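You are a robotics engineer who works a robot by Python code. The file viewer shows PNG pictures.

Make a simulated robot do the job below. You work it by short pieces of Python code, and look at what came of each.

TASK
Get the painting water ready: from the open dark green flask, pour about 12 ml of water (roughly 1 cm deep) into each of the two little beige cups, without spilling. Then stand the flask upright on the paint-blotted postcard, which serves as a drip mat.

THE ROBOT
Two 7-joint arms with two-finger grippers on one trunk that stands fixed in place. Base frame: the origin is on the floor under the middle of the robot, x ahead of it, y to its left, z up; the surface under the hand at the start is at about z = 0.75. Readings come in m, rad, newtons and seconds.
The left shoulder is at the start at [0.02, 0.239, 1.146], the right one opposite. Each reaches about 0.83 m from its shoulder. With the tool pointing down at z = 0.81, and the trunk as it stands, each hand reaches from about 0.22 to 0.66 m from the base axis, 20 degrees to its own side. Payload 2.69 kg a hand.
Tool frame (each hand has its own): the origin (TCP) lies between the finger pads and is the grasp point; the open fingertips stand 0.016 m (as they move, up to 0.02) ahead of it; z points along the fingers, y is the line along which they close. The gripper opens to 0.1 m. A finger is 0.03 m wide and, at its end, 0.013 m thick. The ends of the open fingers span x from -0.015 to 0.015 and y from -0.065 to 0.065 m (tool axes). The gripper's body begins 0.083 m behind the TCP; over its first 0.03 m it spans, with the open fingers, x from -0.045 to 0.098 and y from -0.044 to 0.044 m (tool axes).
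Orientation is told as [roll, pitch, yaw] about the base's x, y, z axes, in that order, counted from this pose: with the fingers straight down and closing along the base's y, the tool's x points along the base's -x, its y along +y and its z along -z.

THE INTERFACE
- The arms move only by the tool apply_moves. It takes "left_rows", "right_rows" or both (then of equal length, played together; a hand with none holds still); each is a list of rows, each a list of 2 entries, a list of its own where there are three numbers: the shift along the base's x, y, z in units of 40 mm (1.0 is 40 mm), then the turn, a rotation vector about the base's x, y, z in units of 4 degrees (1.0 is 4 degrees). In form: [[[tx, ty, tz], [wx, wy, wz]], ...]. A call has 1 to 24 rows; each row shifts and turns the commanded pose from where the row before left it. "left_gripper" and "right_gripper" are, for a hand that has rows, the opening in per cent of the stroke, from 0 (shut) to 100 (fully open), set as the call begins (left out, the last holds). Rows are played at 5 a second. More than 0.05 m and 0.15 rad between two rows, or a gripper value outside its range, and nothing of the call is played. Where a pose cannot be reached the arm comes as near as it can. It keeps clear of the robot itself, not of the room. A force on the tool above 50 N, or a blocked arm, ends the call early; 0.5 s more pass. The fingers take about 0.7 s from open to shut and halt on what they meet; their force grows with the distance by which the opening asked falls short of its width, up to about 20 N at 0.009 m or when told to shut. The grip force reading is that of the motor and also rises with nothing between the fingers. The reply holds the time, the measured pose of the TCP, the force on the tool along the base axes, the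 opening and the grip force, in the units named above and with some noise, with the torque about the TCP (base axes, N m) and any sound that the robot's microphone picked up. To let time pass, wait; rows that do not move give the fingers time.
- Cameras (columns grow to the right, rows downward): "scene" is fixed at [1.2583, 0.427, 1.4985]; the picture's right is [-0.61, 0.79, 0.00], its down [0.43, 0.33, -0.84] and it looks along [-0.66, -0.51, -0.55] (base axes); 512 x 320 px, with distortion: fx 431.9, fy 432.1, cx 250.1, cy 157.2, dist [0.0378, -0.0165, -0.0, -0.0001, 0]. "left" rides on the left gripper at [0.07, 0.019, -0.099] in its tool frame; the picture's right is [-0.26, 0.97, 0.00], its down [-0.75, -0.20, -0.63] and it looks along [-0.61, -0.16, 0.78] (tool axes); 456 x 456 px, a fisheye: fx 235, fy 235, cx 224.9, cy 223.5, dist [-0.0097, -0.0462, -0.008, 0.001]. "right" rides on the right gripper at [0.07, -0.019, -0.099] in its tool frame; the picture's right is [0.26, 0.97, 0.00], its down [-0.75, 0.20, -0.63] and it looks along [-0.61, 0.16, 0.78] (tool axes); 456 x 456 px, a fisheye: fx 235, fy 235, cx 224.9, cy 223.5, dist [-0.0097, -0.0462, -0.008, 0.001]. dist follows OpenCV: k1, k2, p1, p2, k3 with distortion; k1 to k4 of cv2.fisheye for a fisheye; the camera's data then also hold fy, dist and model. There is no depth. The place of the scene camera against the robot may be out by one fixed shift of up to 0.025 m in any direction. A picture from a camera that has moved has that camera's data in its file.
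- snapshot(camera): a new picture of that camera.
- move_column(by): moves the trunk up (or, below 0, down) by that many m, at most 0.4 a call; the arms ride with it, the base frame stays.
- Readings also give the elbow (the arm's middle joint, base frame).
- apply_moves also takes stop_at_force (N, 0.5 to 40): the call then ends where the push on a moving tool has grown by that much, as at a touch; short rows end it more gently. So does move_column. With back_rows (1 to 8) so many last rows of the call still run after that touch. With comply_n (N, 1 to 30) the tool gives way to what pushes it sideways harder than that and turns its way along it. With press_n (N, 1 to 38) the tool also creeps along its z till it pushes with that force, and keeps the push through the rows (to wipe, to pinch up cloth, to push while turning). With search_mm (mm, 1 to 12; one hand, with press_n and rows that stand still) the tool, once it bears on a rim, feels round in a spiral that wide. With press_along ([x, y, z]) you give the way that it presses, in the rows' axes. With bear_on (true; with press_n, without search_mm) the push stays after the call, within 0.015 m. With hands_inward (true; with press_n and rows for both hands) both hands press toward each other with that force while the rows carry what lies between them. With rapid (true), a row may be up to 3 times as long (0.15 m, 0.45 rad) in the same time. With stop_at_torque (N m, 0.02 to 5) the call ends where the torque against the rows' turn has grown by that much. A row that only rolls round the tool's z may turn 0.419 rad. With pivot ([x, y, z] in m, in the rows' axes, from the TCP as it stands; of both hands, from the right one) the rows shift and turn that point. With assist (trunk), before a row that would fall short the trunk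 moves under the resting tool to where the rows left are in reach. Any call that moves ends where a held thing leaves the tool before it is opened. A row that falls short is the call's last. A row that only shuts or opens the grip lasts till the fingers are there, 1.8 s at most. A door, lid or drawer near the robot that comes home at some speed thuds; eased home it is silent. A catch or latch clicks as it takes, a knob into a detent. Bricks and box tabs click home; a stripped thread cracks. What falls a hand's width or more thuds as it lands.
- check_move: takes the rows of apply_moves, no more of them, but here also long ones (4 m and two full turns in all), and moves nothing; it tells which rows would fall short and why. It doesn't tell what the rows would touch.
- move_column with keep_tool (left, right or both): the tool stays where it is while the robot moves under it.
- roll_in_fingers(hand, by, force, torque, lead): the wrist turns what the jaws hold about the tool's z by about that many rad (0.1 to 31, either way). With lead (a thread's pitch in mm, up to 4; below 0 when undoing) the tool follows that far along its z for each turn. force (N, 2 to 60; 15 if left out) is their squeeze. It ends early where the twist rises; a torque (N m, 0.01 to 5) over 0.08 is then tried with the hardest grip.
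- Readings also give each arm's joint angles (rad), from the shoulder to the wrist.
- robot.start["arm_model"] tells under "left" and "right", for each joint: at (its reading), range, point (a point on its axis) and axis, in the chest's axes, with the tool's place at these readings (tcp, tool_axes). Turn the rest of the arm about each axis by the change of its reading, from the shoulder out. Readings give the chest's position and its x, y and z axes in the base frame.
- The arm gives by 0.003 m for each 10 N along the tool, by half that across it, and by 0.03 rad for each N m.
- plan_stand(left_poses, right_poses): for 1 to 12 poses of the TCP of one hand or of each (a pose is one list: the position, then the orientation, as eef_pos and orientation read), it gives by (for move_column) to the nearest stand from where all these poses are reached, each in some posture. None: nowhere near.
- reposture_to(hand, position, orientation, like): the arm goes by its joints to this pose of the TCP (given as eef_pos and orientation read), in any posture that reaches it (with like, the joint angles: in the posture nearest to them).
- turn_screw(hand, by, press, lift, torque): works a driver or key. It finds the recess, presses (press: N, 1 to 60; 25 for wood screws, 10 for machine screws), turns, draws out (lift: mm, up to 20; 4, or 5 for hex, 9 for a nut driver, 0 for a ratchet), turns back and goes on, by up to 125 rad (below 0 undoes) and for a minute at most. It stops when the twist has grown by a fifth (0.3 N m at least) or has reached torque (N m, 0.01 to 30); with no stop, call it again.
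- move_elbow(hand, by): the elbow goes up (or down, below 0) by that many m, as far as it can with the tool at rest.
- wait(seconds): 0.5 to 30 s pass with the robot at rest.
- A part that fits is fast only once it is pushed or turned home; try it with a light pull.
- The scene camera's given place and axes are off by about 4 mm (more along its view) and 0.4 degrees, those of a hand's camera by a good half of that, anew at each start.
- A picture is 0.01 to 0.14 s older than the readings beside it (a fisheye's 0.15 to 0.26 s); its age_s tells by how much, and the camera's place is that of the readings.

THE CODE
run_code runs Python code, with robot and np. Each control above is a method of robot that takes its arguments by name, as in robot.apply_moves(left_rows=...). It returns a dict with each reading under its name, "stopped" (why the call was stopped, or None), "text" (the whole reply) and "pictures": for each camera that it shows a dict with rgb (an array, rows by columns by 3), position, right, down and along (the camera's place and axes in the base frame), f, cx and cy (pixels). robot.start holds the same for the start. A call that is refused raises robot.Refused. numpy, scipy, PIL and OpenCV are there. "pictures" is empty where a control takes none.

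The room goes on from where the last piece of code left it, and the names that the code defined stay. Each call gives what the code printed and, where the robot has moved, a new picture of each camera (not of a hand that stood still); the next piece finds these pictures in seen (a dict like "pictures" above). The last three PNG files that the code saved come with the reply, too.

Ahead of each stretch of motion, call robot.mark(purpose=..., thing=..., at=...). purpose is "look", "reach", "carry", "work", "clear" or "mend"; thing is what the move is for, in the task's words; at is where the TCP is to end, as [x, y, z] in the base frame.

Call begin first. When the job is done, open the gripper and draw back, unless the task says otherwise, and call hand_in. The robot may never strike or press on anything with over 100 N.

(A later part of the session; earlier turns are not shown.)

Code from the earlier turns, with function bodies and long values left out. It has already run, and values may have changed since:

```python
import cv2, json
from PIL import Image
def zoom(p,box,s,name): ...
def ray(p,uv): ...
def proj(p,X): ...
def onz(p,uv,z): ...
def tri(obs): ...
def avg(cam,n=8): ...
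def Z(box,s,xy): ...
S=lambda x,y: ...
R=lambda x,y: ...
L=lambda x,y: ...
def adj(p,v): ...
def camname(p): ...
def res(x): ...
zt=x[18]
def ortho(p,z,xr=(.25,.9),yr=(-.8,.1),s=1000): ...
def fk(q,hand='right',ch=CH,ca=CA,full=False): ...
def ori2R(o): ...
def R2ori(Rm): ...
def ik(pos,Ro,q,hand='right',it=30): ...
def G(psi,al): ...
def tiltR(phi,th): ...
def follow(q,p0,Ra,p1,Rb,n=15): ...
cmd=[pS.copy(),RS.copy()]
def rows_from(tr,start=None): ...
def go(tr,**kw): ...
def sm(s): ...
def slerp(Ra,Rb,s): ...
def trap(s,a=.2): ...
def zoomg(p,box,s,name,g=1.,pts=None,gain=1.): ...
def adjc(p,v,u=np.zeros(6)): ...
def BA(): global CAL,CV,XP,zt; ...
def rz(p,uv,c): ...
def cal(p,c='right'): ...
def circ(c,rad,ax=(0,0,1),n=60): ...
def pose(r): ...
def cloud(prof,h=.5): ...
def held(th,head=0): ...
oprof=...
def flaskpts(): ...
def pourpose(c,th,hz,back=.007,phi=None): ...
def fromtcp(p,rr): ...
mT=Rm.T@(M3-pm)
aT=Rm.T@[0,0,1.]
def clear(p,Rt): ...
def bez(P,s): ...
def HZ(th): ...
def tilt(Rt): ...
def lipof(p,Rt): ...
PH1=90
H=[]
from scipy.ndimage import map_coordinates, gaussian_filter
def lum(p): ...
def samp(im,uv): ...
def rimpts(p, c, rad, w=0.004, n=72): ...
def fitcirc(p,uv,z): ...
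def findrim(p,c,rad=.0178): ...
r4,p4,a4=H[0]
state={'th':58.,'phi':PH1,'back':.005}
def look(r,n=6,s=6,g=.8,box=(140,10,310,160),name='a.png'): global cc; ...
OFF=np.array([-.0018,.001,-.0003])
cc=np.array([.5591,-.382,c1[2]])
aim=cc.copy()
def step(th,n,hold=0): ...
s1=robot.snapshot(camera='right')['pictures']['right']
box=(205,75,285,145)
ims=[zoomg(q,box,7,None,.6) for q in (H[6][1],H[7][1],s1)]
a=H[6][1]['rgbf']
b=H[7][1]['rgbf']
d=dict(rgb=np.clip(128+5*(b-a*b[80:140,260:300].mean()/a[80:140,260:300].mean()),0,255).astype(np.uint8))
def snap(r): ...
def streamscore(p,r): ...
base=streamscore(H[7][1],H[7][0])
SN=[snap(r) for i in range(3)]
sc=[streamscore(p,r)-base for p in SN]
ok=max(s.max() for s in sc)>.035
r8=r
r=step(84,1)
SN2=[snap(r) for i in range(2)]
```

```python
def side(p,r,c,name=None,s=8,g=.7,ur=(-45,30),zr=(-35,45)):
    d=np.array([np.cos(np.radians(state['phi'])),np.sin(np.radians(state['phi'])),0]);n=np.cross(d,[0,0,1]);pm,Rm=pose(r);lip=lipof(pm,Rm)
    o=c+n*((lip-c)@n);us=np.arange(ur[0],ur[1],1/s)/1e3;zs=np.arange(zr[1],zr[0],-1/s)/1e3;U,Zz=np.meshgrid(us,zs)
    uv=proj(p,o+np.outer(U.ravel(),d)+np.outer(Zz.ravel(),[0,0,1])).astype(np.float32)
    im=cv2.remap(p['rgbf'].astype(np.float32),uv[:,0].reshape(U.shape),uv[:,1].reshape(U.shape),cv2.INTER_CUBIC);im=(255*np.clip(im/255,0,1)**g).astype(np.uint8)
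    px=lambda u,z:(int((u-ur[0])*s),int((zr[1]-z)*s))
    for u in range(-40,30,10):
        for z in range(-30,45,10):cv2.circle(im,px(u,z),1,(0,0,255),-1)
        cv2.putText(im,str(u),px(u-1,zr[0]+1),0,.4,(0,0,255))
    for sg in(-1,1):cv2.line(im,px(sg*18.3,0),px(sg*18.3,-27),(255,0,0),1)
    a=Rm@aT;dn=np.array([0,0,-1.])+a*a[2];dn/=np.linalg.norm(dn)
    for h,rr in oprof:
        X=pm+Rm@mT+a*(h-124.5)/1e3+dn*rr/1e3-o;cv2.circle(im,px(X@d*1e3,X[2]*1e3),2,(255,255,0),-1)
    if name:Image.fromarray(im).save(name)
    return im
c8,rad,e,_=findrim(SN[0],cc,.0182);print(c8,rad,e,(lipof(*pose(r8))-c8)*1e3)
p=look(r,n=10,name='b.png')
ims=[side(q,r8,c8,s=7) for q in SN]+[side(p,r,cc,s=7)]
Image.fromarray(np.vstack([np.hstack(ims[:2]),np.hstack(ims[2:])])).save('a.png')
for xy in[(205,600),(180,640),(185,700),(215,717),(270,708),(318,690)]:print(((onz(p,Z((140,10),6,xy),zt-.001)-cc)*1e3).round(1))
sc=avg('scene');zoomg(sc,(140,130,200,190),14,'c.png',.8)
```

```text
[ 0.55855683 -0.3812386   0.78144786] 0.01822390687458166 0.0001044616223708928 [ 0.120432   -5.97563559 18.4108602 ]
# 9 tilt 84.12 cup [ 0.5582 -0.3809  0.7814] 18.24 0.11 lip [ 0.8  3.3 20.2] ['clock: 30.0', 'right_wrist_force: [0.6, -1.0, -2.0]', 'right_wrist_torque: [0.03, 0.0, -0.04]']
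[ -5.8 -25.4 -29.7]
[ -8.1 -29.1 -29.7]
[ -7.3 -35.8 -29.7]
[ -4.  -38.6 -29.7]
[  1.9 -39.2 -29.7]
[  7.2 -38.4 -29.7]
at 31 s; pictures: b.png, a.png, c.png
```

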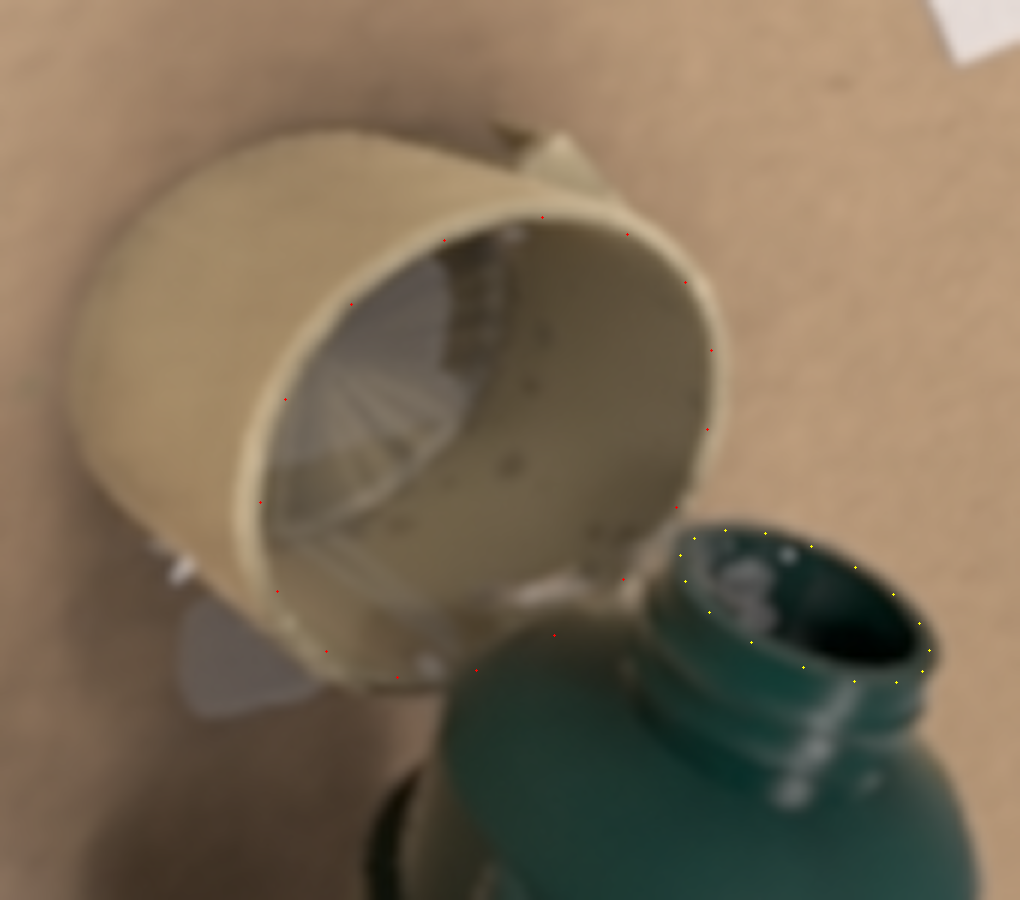

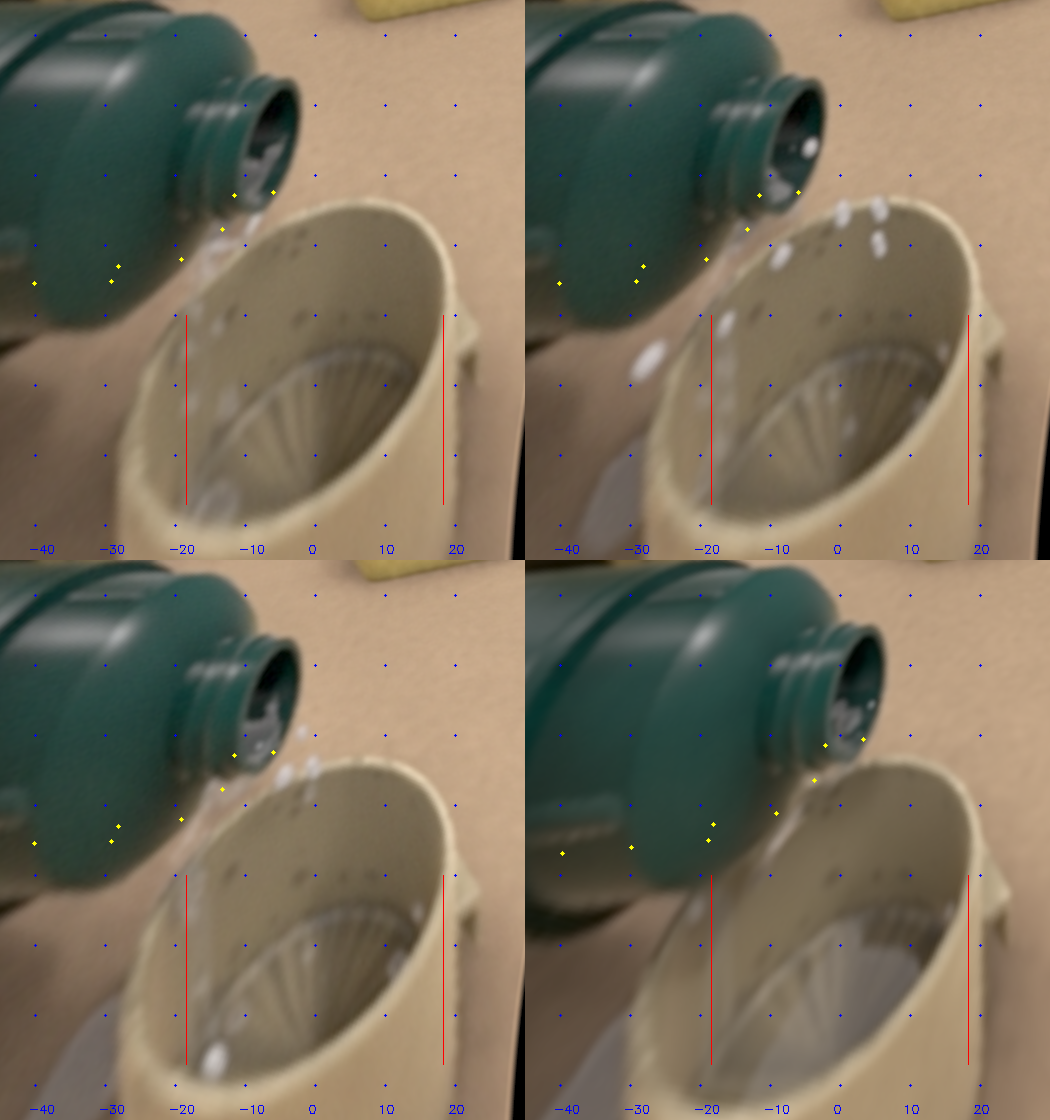

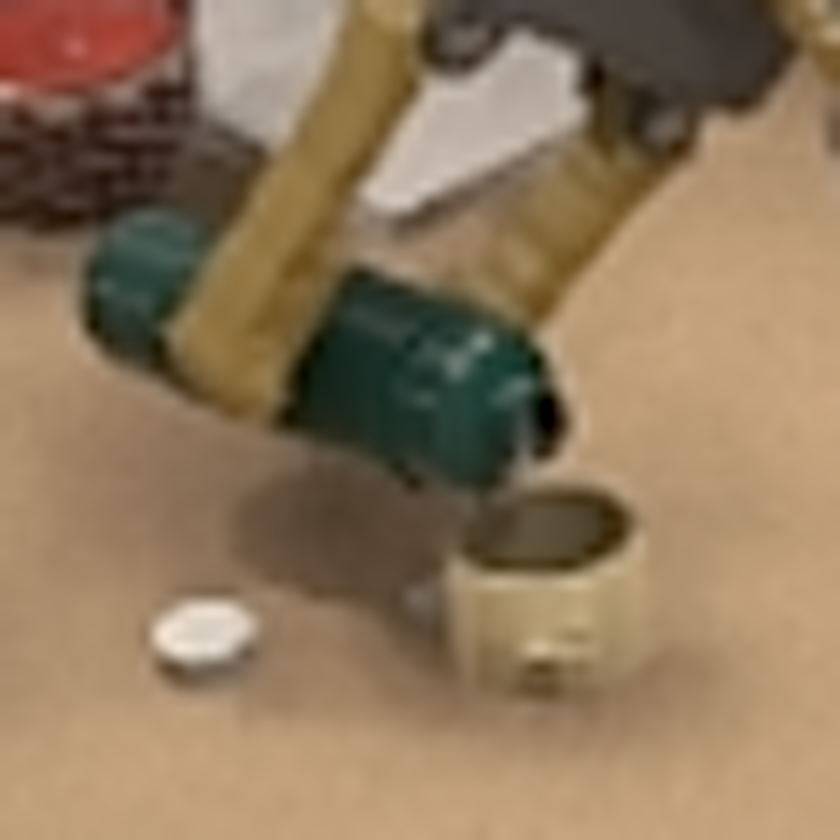

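```python
def unwrap(p,c,rad=.0184,s=12,g=.8,gain=1.5,ar=70,zr=(-31,2)):
    v=c-p['position'];a0=np.arctan2(v[1],v[0]);an=a0+np.radians(np.linspace(ar,-ar,int(2*np.radians(ar)*rad*1e3*s)));zs=np.arange(zr[1],zr[0],-1/s)/1e3
    An,Zz=np.meshgrid(an,zs);uv=proj(p,c+np.c_[rad*np.cos(An.ravel()),rad*np.sin(An.ravel()),Zz.ravel()]).astype(np.float32)
    im=cv2.remap(p['rgbf'].astype(np.float32),uv[:,0].reshape(An.shape),uv[:,1].reshape(An.shape),cv2.INTER_CUBIC);im=(255*np.clip(gain*im/255,0,1)**g).astype(np.uint8)
    for z in range(zr[0]+1,1):
        y=int((zr[1]-z)*s);w=im.shape[1]
        cv2.line(im,(0,y),(14 if z%5==0 else 6,y),(0,0,255),1);cv2.line(im,(w//2-(3 if z%5==0 else 0),y),(w//2+(3 if z%5==0 else 0),y),(0,0,255),1)
        if z%5==0:cv2.putText(im,str(z),(16,y+4),0,.4,(0,0,255))
    return im
def grid(ims,name,nc=2):
    while len(ims)%nc: ims=ims+[np.zeros_like(ims[0])]
    Image.fromarray(np.vstack([np.hstack(ims[i:i+nc]) for i in range(0,len(ims),nc)])).save(name)
grid([unwrap(H[0][1],findrim(p4,H[1][3])[0]),unwrap(H[2][1],H[2][3]),unwrap(H[6][1],H[6][3]),unwrap(H[9][1],H[9][3])],'a.png')
```

```text
at 31 s; pictures: a.png
```

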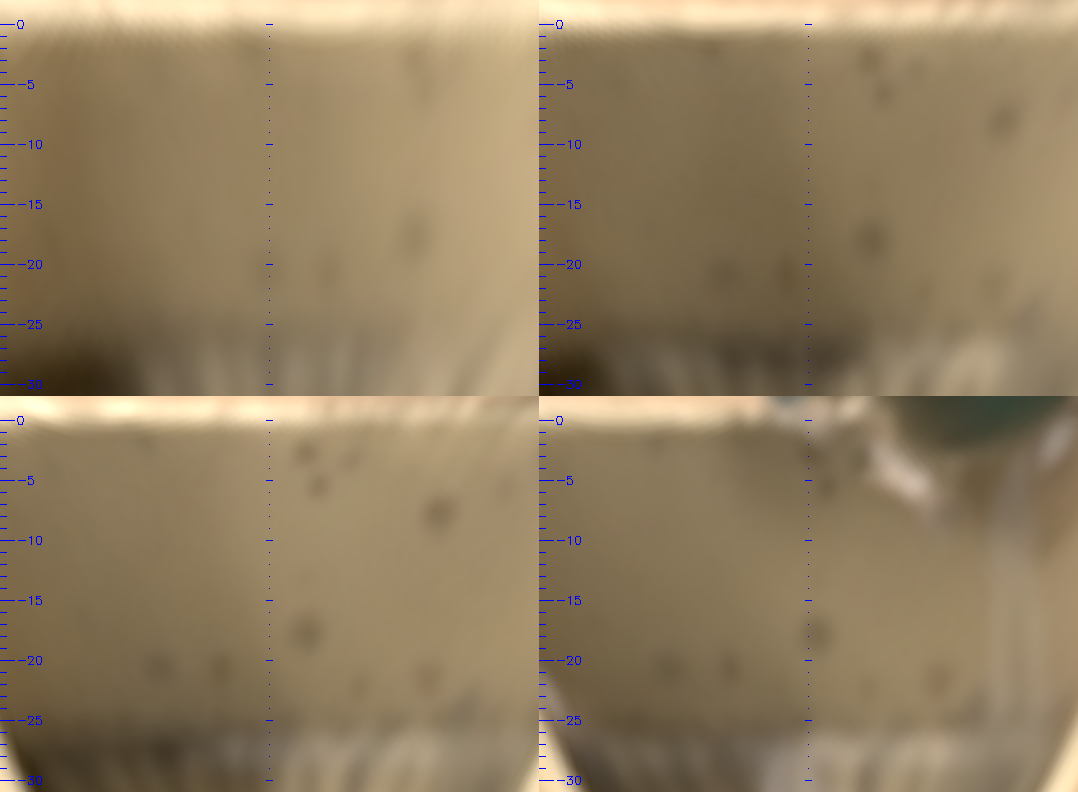

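```python
def wetmask(p,r,c):
    m=np.zeros((456,456),np.uint8);z0=np.array([c[0],c[1],zt])
    cv2.fillPoly(m,[proj(p,circ(z0,.06)).round().astype(np.int32)],1)
    cv2.fillConvexPoly(m,cv2.convexHull(proj(p,np.r_[circ(z0,.0215),circ(c,.021)]).round().astype(np.int32)),0)
    pm,Rm=pose(r);k=np.zeros_like(m);cv2.fillConvexPoly(k,cv2.convexHull(proj(p,pm+flaskpts()@Rm.T).round().astype(np.int32)),1)
    m[cv2.dilate(k,np.ones((13,13),np.uint8))>0]=0
    yy,xx=np.mgrid[:456,:456];m[np.hypot(xx-225,yy-224)>225]=0
    return m>0
def wet(p,m):
    im=gaussian_filter(np.log((p['rgbf'][...,2]+2)/(p['rgbf'][...,0]+2)),1.)[m];return int((im>np.median(im)+.18).sum())
def watch(r,n,dt=0):
    out=[];ws=[];m=None
    for i in range(n):
        p=snap(r);out.append(p)
        if m is None:m=wetmask(p,r,cc)
        ws.append(wet(p,m))
        if ws[-1]>ws[0]+70: print('WET SPOT GROWS');step(state['th']-3.5,1);break
        if dt and i<n-1: print('t',robot.wait(seconds=dt)['clock'],end=' ')
    print('wet px',ws);return out
print(wet(H[9][1],wetmask(H[9][1],r,cc)),[wet(q,wetmask(q,r8,c8)) for q in SN])
state['back']=-.0045
robot.mark(purpose='work',thing='pour water into the first little beige cup',at=pourpose(aim,90,HZ(90),-.0045,PH1)[0].tolist())
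r=step(88.5,3);W=watch(r,6);r10=r;W10=W
print(tilt(pose(r)[1]),(lipof(*pose(r))-cc)*1e3)
grid([side(q,r,cc,s=5) for q in W],'a.png',3);zoomg(W[-1],(140,10,310,160),6,'b.png',.8)
```

```text
223 [0, 157, 227]
t 31.9 stop None pos [0.5595, -0.4414, 0.8064] err mm [-1.3  0.7  0.7] deg [ 0.15 -0.28  0.06] F [0.2, 0.0, -0.7] w 0.0367 19.9 {}
wet px [199, 199, 200, 203, 232, 217]
88.57333510059145 [ 1.39258889  3.05662019 19.78005431]
at 34 s; pictures: scene, right, a.png, b.png
```

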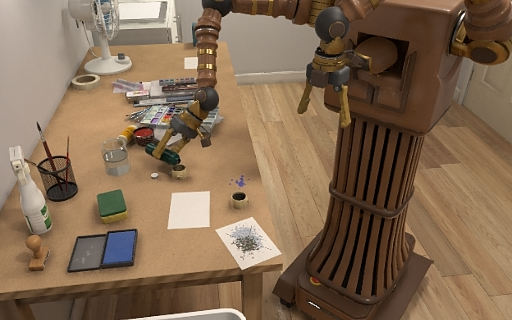

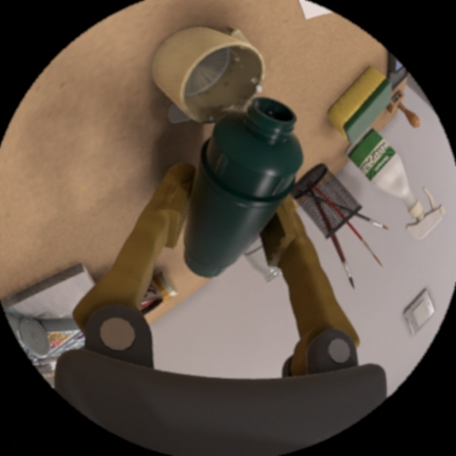

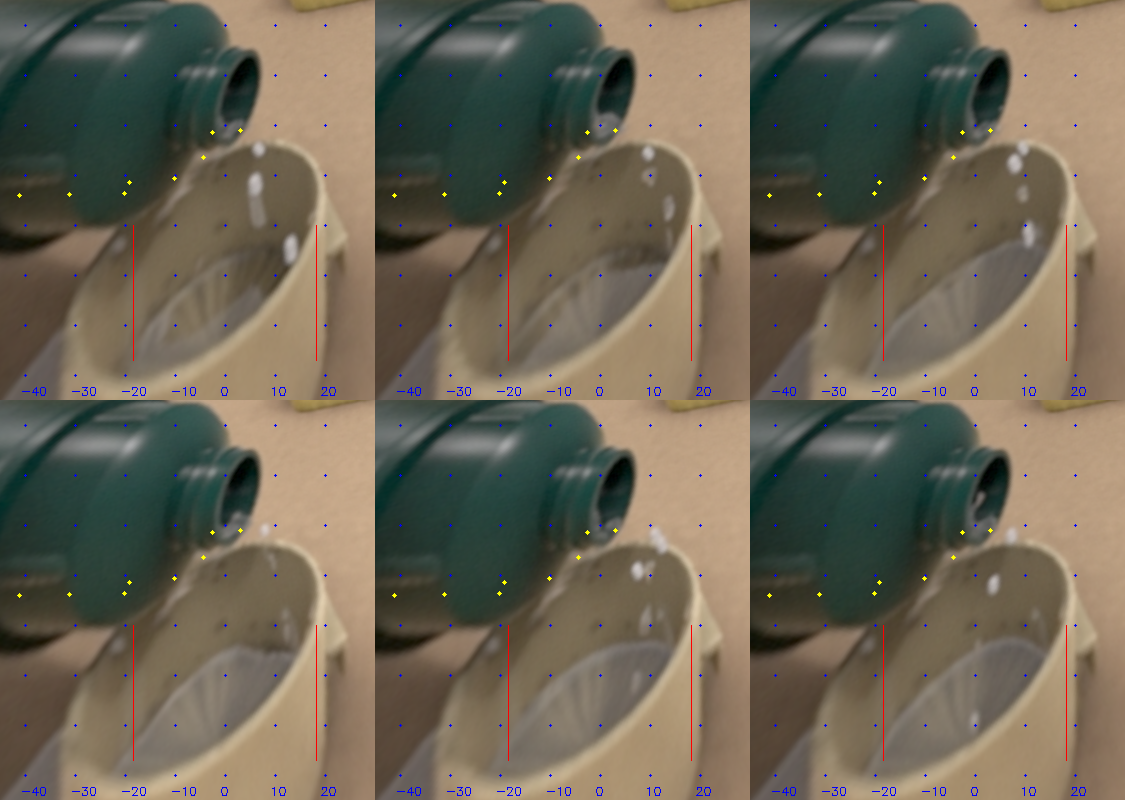

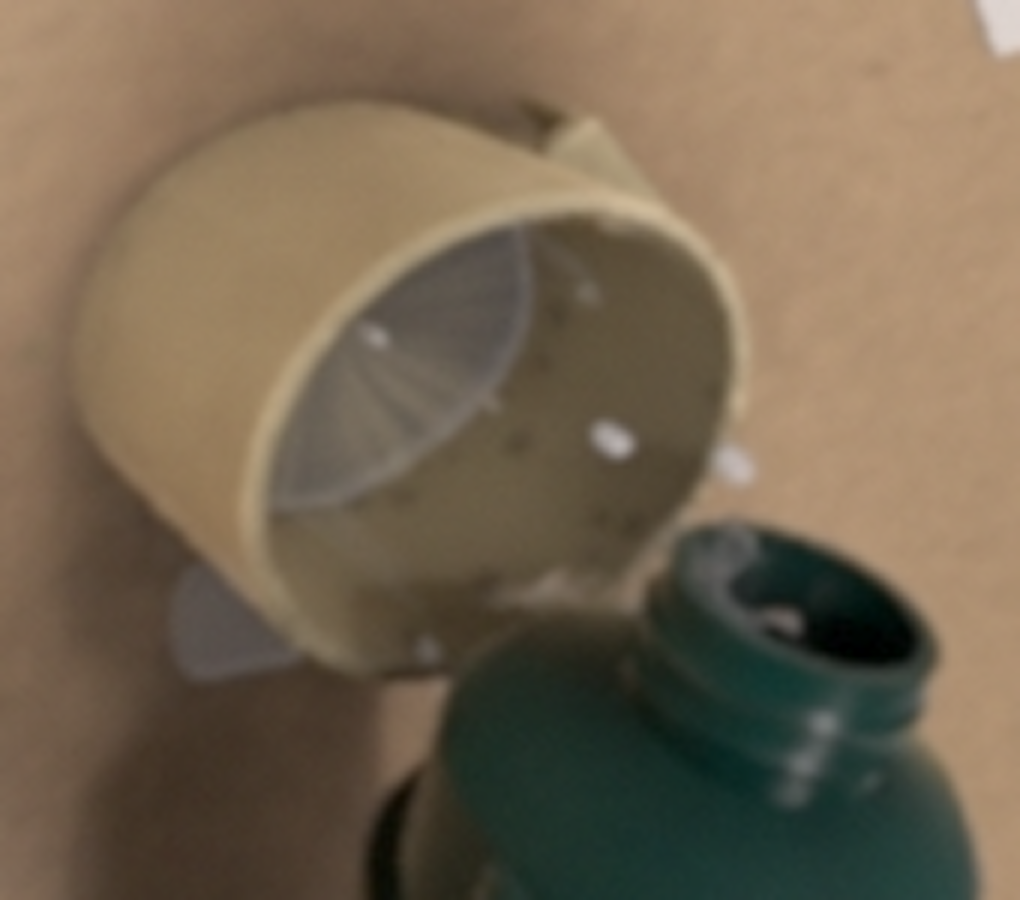

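```python
def HZ(th): return np.interp(th,[40,45,50,55,60,65,70,75,80,85,90,100],[.086,.078,.070,.061,.052,.043,.035,.029,.024,.019,.016,.0145])
def level(p,c,rad=.0184,ar=45):
    im=gaussian_filter(np.log((p['rgbf'][...,2]+2)/(p['rgbf'][...,0]+2)),.5)
    v=c-p['position'];a0=np.arctan2(v[1],v[0]);an=a0+np.radians(np.linspace(ar,-ar,40));zs=np.arange(-31,-4,.1)
    An,Zz=np.meshgrid(an,zs/1e3);pr=np.median(samp(im,proj(p,c+np.c_[rad*np.cos(An.ravel()),rad*np.sin(An.ravel()),Zz.ravel()])).reshape(An.shape),1)
    g=-np.gradient(gaussian_filter(pr,6));return round(float(zs[g.argmax()]+27),1)
state['back']=-.0008
r=step(89.5,2);W=watch(r,6);r11=r;W11=W
ct=findrim(W[-1],cc,.0182);print(ct[:3]);cc=ct[0]
print(tilt(pose(r)[1]),(lipof(*pose(r))-cc)*1e3,[level(q,cc) for q in W])
grid([side(q,r,cc,s=5) for q in W],'a.png',3);zoomg(W[-1],(140,10,310,160),6,'b.png',.8);grid([unwrap(W[0],cc),unwrap(W[-1],cc)],'c.png')
```

```text
t 37.6 stop None pos [0.5586, -0.4457, 0.8051] err mm [-2.2 -0.   0.6] deg [ 0.29 -0.19  0.04] F [-0.5, -1.0, -1.1] w 0.0367 19.9 {}
wet px [278, 287, 293, 294, 294, 291]
(array([ 0.55883828, -0.38232847,  0.78144786]), np.float64(0.018504656119416003), np.float64(0.00010952195390486266))
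89.43529957562329 [-0.14618291  0.08805633 17.52425004] [3.7, 6.7, 6.4, 7.2, 6.8, 7.3]
at 40 s; pictures: scene, right, a.png, b.png, c.png
```

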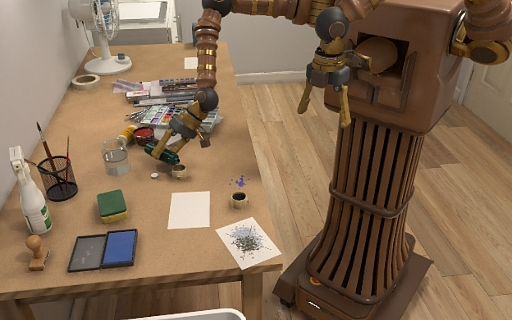

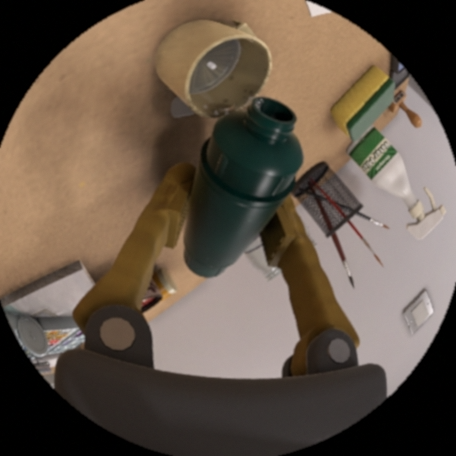

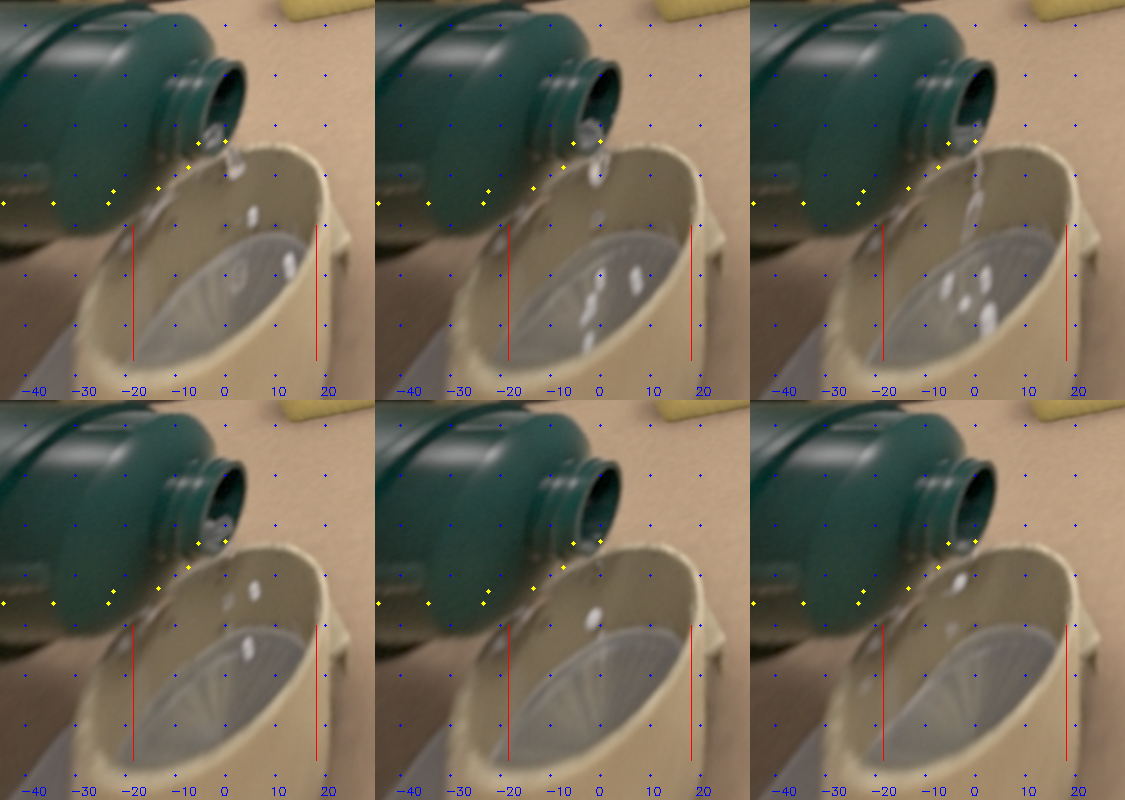

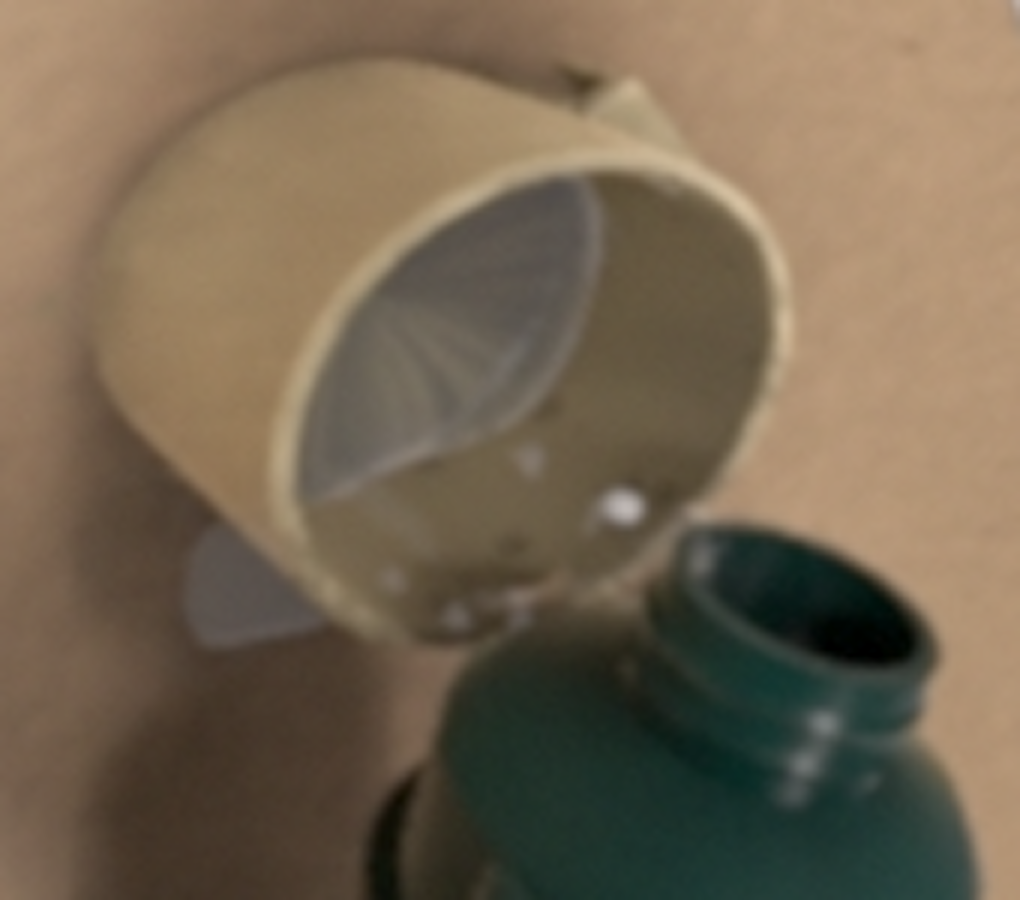

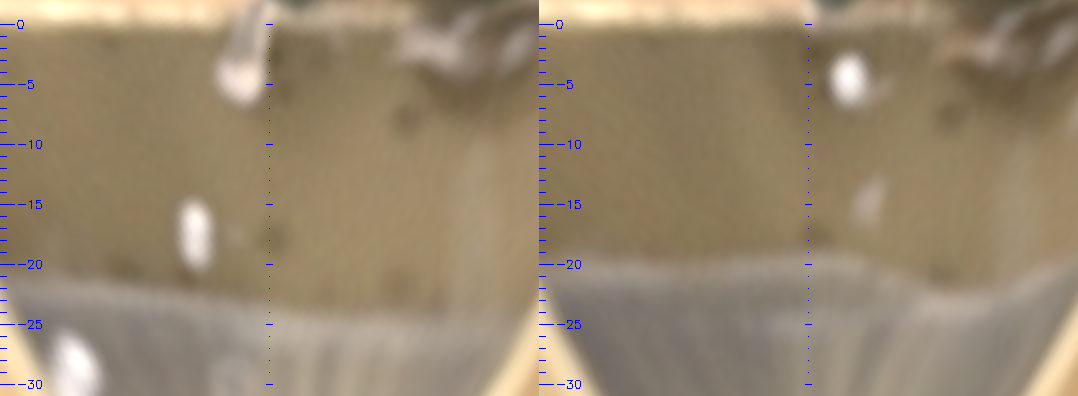

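```python
r=step(90.3,2);W=watch(r,6);r12=r;W12=W
ct=findrim(W[-1],cc,.0182);print(ct[:3]);cc=ct[0]
print(tilt(pose(r)[1]),(lipof(*pose(r))-cc)*1e3,[level(q,cc) for q in W])
zoomg(W[-1],(140,10,310,160),6,'b.png',.8);grid([unwrap(q,cc,s=8) for q in W],'c.png',3)
```

```text
t 44.2 stop None pos [0.5587, -0.4449, 0.8055] err mm [-2.1  0.7  0.5] deg [ 0.1  -0.13  0.25] F [1.1, 0.5, 0.2] w 0.0367 20.1 {}
wet px [222, 223, 226, 222, 222, 224]
(array([ 0.55904381, -0.38197007,  0.78144786]), np.float64(0.018432007801881055), np.float64(0.0001092748941255179))
90.42137966343252 [-0.49032979  0.41469074 16.83273532] [9.2, 9.7, 10.0, 10.5, 10.8, 10.9]
at 47 s; pictures: scene, b.png, c.png
```

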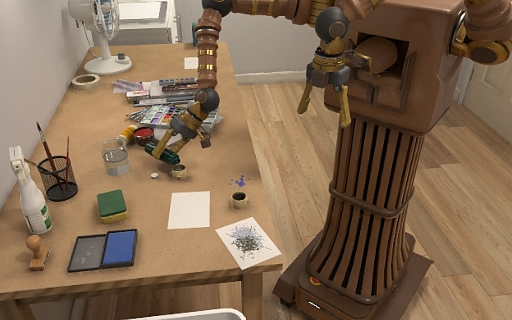

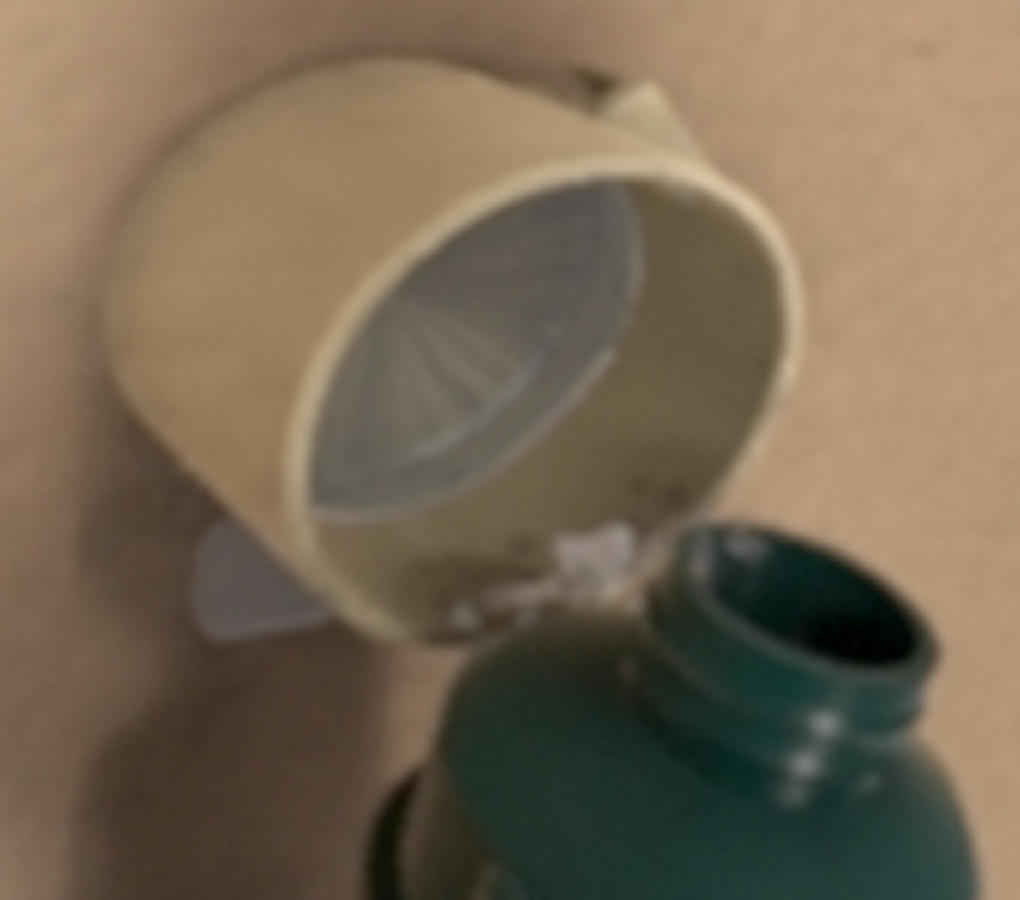

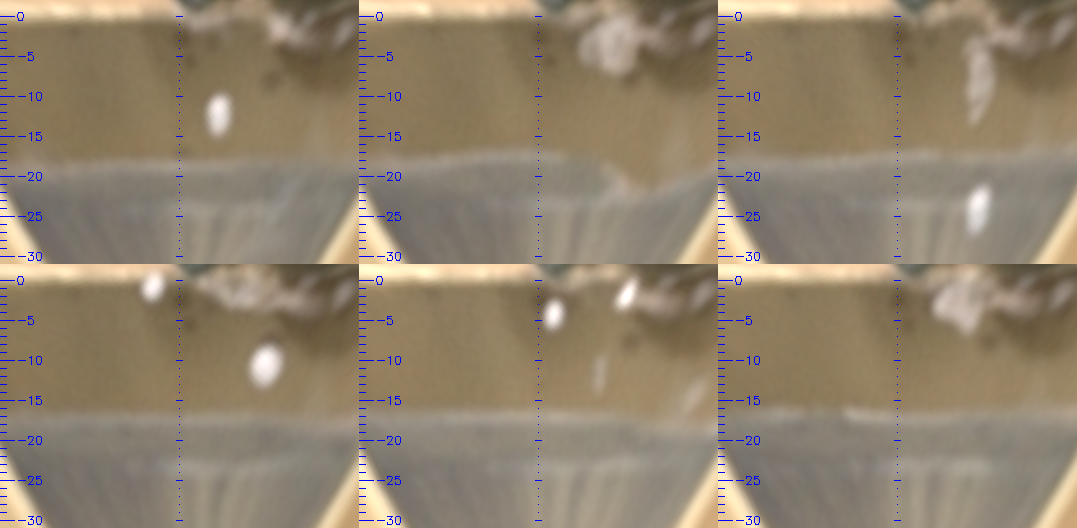

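```python
state['back']=-.002
r=step(85,2);p=look(r,n=8)
print(level(p,cc),wet(p,wetmask(p,r,cc)))
grid([unwrap(H[6][1],H[6][3]),unwrap(p,cc)],'b.png');side(p,r,cc,'c.png')
```

```text
t 50.8 stop None pos [0.5576, -0.4436, 0.8026] err mm [-3.2  1.2  0.4] deg [ 0.2  -0.18 -0.2 ] F [0.4, 0.0, -0.3] w 0.0367 19.9 {}
# 10 tilt 85.02 cup [ 0.5573 -0.3816  0.7814] 18.29 0.11 lip [ 0.6  1.8 19.9] ['clock: 50.8', 'right_wrist_force: [0.4, 0.0, -0.3]', 'right_wrist_torque: [-0.03, -0.02, 0.0]']
13.5 244
at 51 s; pictures: scene, right, a.png, b.png, c.png
```

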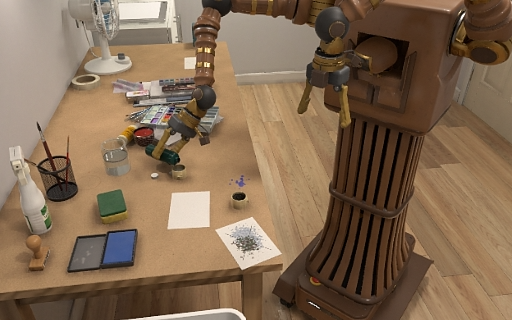

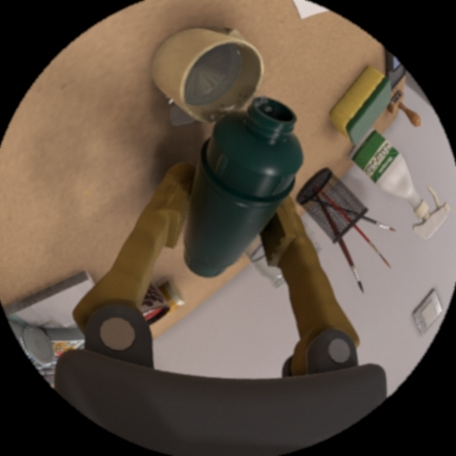

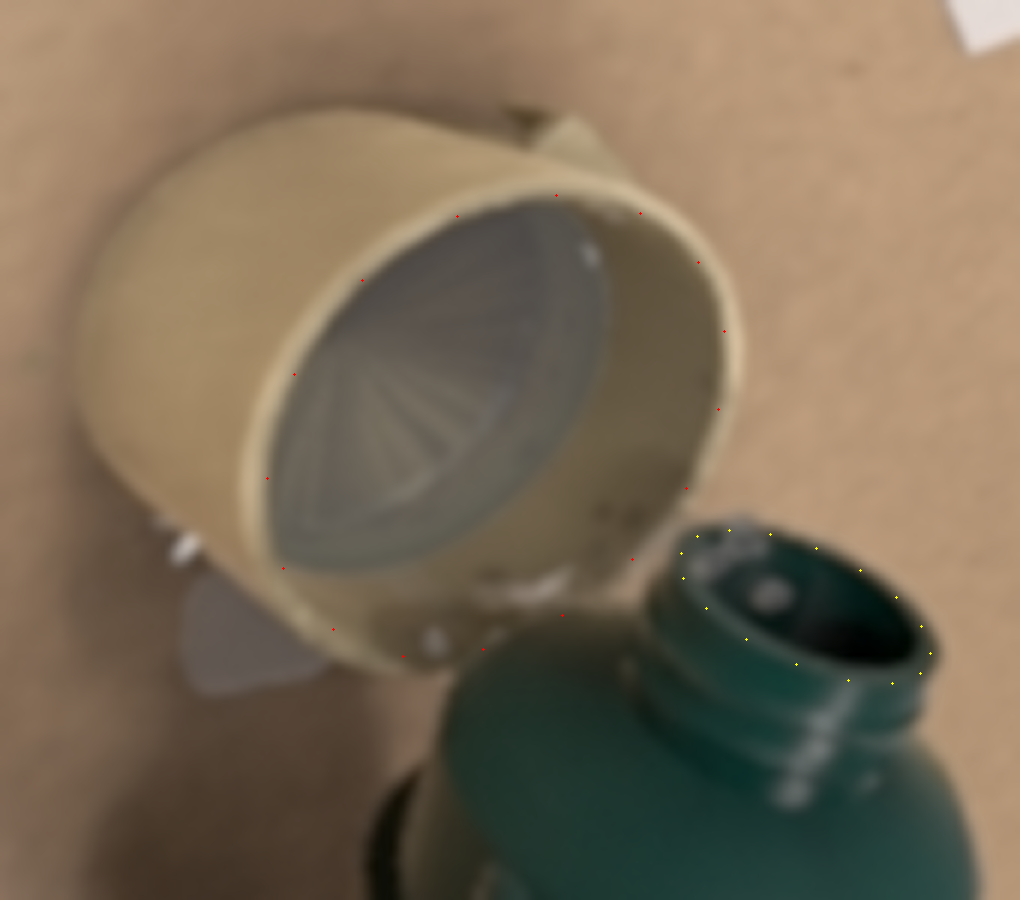

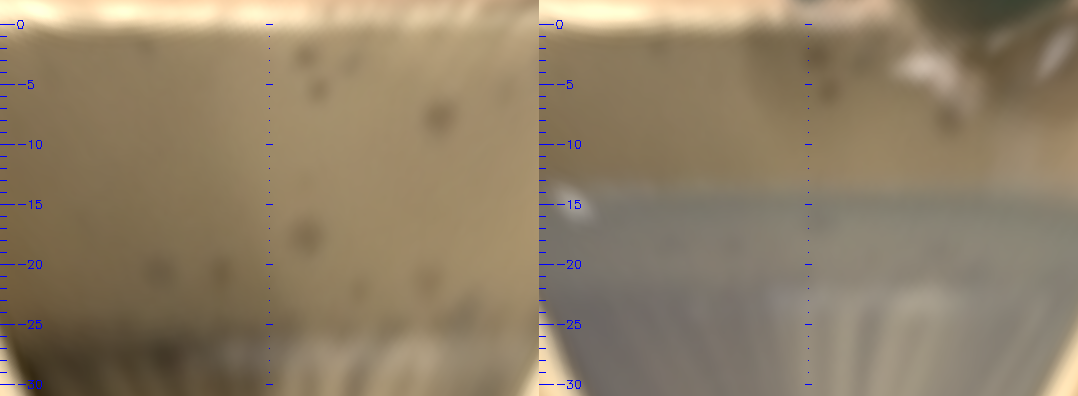

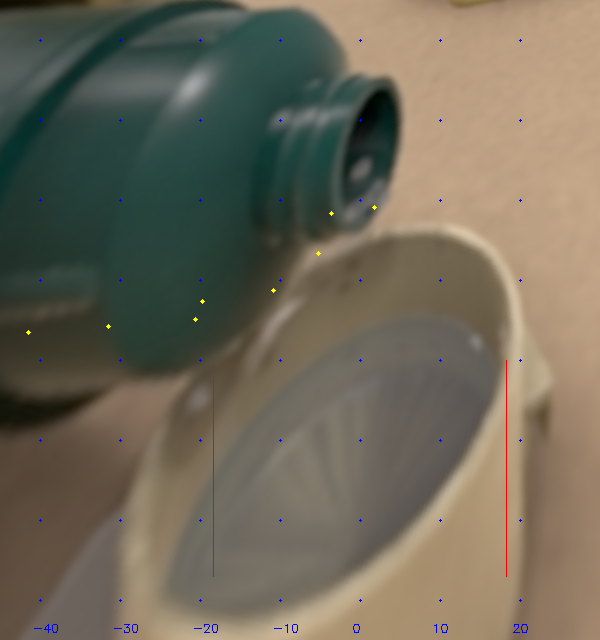

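```python
c1=cc.copy();aim=XP['cup2']+[0,.003,-.0005];c2=aim.copy()
p0=cmd[0]+OFF;Ra=cmd[1].copy();p1,R1=pourpose(aim,80,.040,0,PH1)
N=20;tr=[];q=np.array(r['right_joint angles'])
for i in range(1,N+1):
    s=i/N;pp=bez([p0,p0+[0,0,.075],p1+[0,-.09,.045],p1],sm(s));Rt=slerp(Ra,R1,sm(s/.3));tr.append((pp-OFF,Rt))
    q,e=ik(pp,Rt,q);print(pp.round(3),round(tilt(Rt),1),clear(pp,Rt),q.round(2),fk(q,full=True)[2][5].round(3))
more=[pourpose(aim,t,HZ(t),0,PH1) for t in(88,98)]
print(robot.check_move(right_rows=rows_from(tr+more))['text'])
for pp,Rt in more:
    q,e=ik(pp,Rt,q);print(pp.round(3),round(tilt(Rt),1),clear(pp,Rt),q.round(2),fk(q,full=True)[2][[3,5]].round(3).tolist())
```

```text
[ 0.559 -0.444  0.804] 84.8 [ 12.7   6.1 158.   38.3  52.1  87.6] [1.86 0.88 0.5  1.66 0.55 0.67 0.16] [ 0.435 -0.388  0.957]
[ 0.559 -0.443  0.808] 83.9 [ 17.4  11.2 159.7  41.8  52.3  87.9] [1.88 0.88 0.5  1.67 0.57 0.65 0.15] [ 0.435 -0.39   0.962]
[ 0.559 -0.442  0.815] 82.7 [ 24.2  18.7 161.9  47.3  53.1  89.3] [1.91 0.89 0.49 1.68 0.59 0.63 0.13] [ 0.435 -0.392  0.97 ]
[ 0.559 -0.44   0.822] 81.5 [ 32.4  24.  163.9  53.8  54.7  92.6] [1.94 0.9  0.48 1.7  0.62 0.62 0.11] [ 0.435 -0.393  0.979]
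[ 0.559 -0.435  0.831] 80.6 [ 40.8  22.  164.5  60.8  57.8  98.3] [1.97 0.91 0.47 1.71 0.65 0.62 0.1 ] [ 0.435 -0.39   0.988]
[ 0.559 -0.427  0.839] 80.2 [ 48.8  22.7 162.6  65.2  62.8 106.7] [1.99 0.9  0.47 1.74 0.67 0.63 0.09] [ 0.435 -0.384  0.996]
[ 0.558 -0.417  0.845] 80.2 [ 55.5  26.8 158.   69.4  70.4 117.9] [2.01 0.89 0.48 1.76 0.69 0.66 0.1 ] [ 0.435 -0.373  1.003]
[ 0.558 -0.403  0.85 ] 80.2 [ 60.6  31.9 151.2  73.7  80.9 131.7] [2.02 0.87 0.49 1.79 0.7  0.69 0.11] [ 0.434 -0.359  1.008]
[ 0.558 -0.386  0.854] 80.2 [ 63.8  35.1 142.3  75.7  94.2 147.6] [2.01 0.84 0.51 1.82 0.7  0.73 0.14] [ 0.434 -0.343  1.011]
[ 0.557 -0.367  0.855] 80.2 [ 64.9  36.9 132.2  78.1 110.2 165.3] [2.   0.81 0.53 1.84 0.71 0.77 0.17] [ 0.434 -0.324  1.012]
[ 0.557 -0.347  0.854] 80.2 [ 63.9  38.2 121.5  82.7 128.2 184.2] [1.98 0.77 0.56 1.85 0.71 0.81 0.21] [ 0.433 -0.303  1.011]
[ 0.557 -0.326  0.851] 80.2 [ 61.2  41.4 108.5  90.2 147.2 203.6] [1.96 0.73 0.59 1.86 0.71 0.85 0.25] [ 0.433 -0.282  1.008]
[ 0.557 -0.305  0.847] 80.2 [ 57.   39.   91.  100.2 166.2 222.7] [1.93 0.68 0.61 1.86 0.72 0.88 0.29] [ 0.433 -0.262  1.004]
[ 0.556 -0.286  0.842] 80.2 [ 51.9  37.7  73.5 111.7 184.5 241. ] [1.9  0.63 0.64 1.86 0.72 0.91 0.32] [ 0.432 -0.242  0.999]
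[ 0.556 -0.268  0.836] 80.2 [ 46.2  44.5  57.6 123.6 201.3 257.5] [1.87 0.59 0.66 1.85 0.72 0.94 0.35] [ 0.432 -0.224  0.993]
[ 0.556 -0.253  0.83 ] 80.2 [ 40.6  54.5  44.9 134.7 215.8 271.9] [1.85 0.55 0.68 1.84 0.73 0.96 0.38] [ 0.432 -0.209  0.988]
[ 0.556 -0.24   0.825] 80.2 [ 35.4  64.5  34.9 144.1 227.6 283.6] [1.83 0.52 0.69 1.83 0.73 0.98 0.39] [ 0.432 -0.197  0.983]
[ 0.556 -0.231  0.821] 80.2 [ 31.3  72.5  27.8 151.3 236.4 292.3] [1.81 0.49 0.7  1.81 0.73 0.99 0.41] [ 0.432 -0.187  0.979]
[ 0.556 -0.225  0.818] 80.2 [ 28.6  77.6  24.3 155.9 241.8 297.8] [1.8  0.48 0.71 1.81 0.74 0.99 0.42] [ 0.432 -0.182  0.976]
[ 0.556 -0.223  0.817] 80.2 [ 27.6  79.5  23.3 157.5 243.7 299.6] [1.8  0.47 0.71 1.8  0.74 1.   0.42] [ 0.432 -0.18   0.975]
every row is in reach
[ 0.556 -0.223  0.803] 88.2 [ 12.1  75.9   3.8 154.3 243.6 299.5] [1.76 0.38 0.68 1.75 0.76 1.09 0.4 ] [[0.346, -0.341, 1.174], [0.432, -0.158, 0.953]]
[ 0.556 -0.221  0.812] 98.2 [ 19.8  78.9   6.3 159.3 245.4 301.1] [1.76 0.27 0.65 1.71 0.83 1.22 0.34] [[0.355, -0.309, 1.176], [0.432, -0.131, 0.948]]
at 51 s; pictures: scene
```

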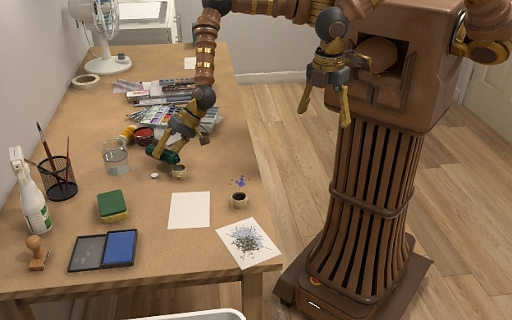

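```python
PH2=105;p1,R1=pourpose(aim,80,.040,0,PH2);tr=[]
for i in range(1,N+1):
    s=i/N;pp=bez([p0,p0+[0,0,.07],p1+[0,-.09,.04],p1],sm(s));Rt=pourpose(aim,85-5*sm(s/.3),.04,0,PH1+(PH2-PH1)*sm((s-.15)/.8))[1];tr.append((pp-OFF,Rt))
print(np.min([clear(a+OFF,b) for a,b in tr[1:]],0));ck=robot.check_move(right_rows=rows_from(tr+[pourpose(aim,98,.016,0,PH2)]))['text'];print(ck)
assert 'every row' in ck
robot.mark(purpose='carry',thing='dark green flask, to the second little beige cup',at=p1.tolist())
r=go(tr);state.update(th=80.,phi=PH2,back=0.);cc=aim.copy()
p=look(r,n=8,box=(130,10,300,160))
```

```text
[17.  10.8 23.3 41.5 52.3 87.9]
every row is in reach
t 55.7 stop None pos [0.572, -0.2216, 0.8182] err mm [-2.3  0.6  0.5] deg [ 0.29 -0.09 -0.12] F [0.8, 0.0, -0.1] w 0.0367 20.1 {}
# 11 tilt 79.96 cup [ 0.5554 -0.1591  0.7815] 18.46 0.11 lip [ 0.4 -1.  41.1] ['clock: 55.7', 'right_wrist_force: [0.8, 0.0, -0.1]', 'right_wrist_torque: [0.01, 0.0, 0.01]']
at 56 s; pictures: scene, right, a.png
```

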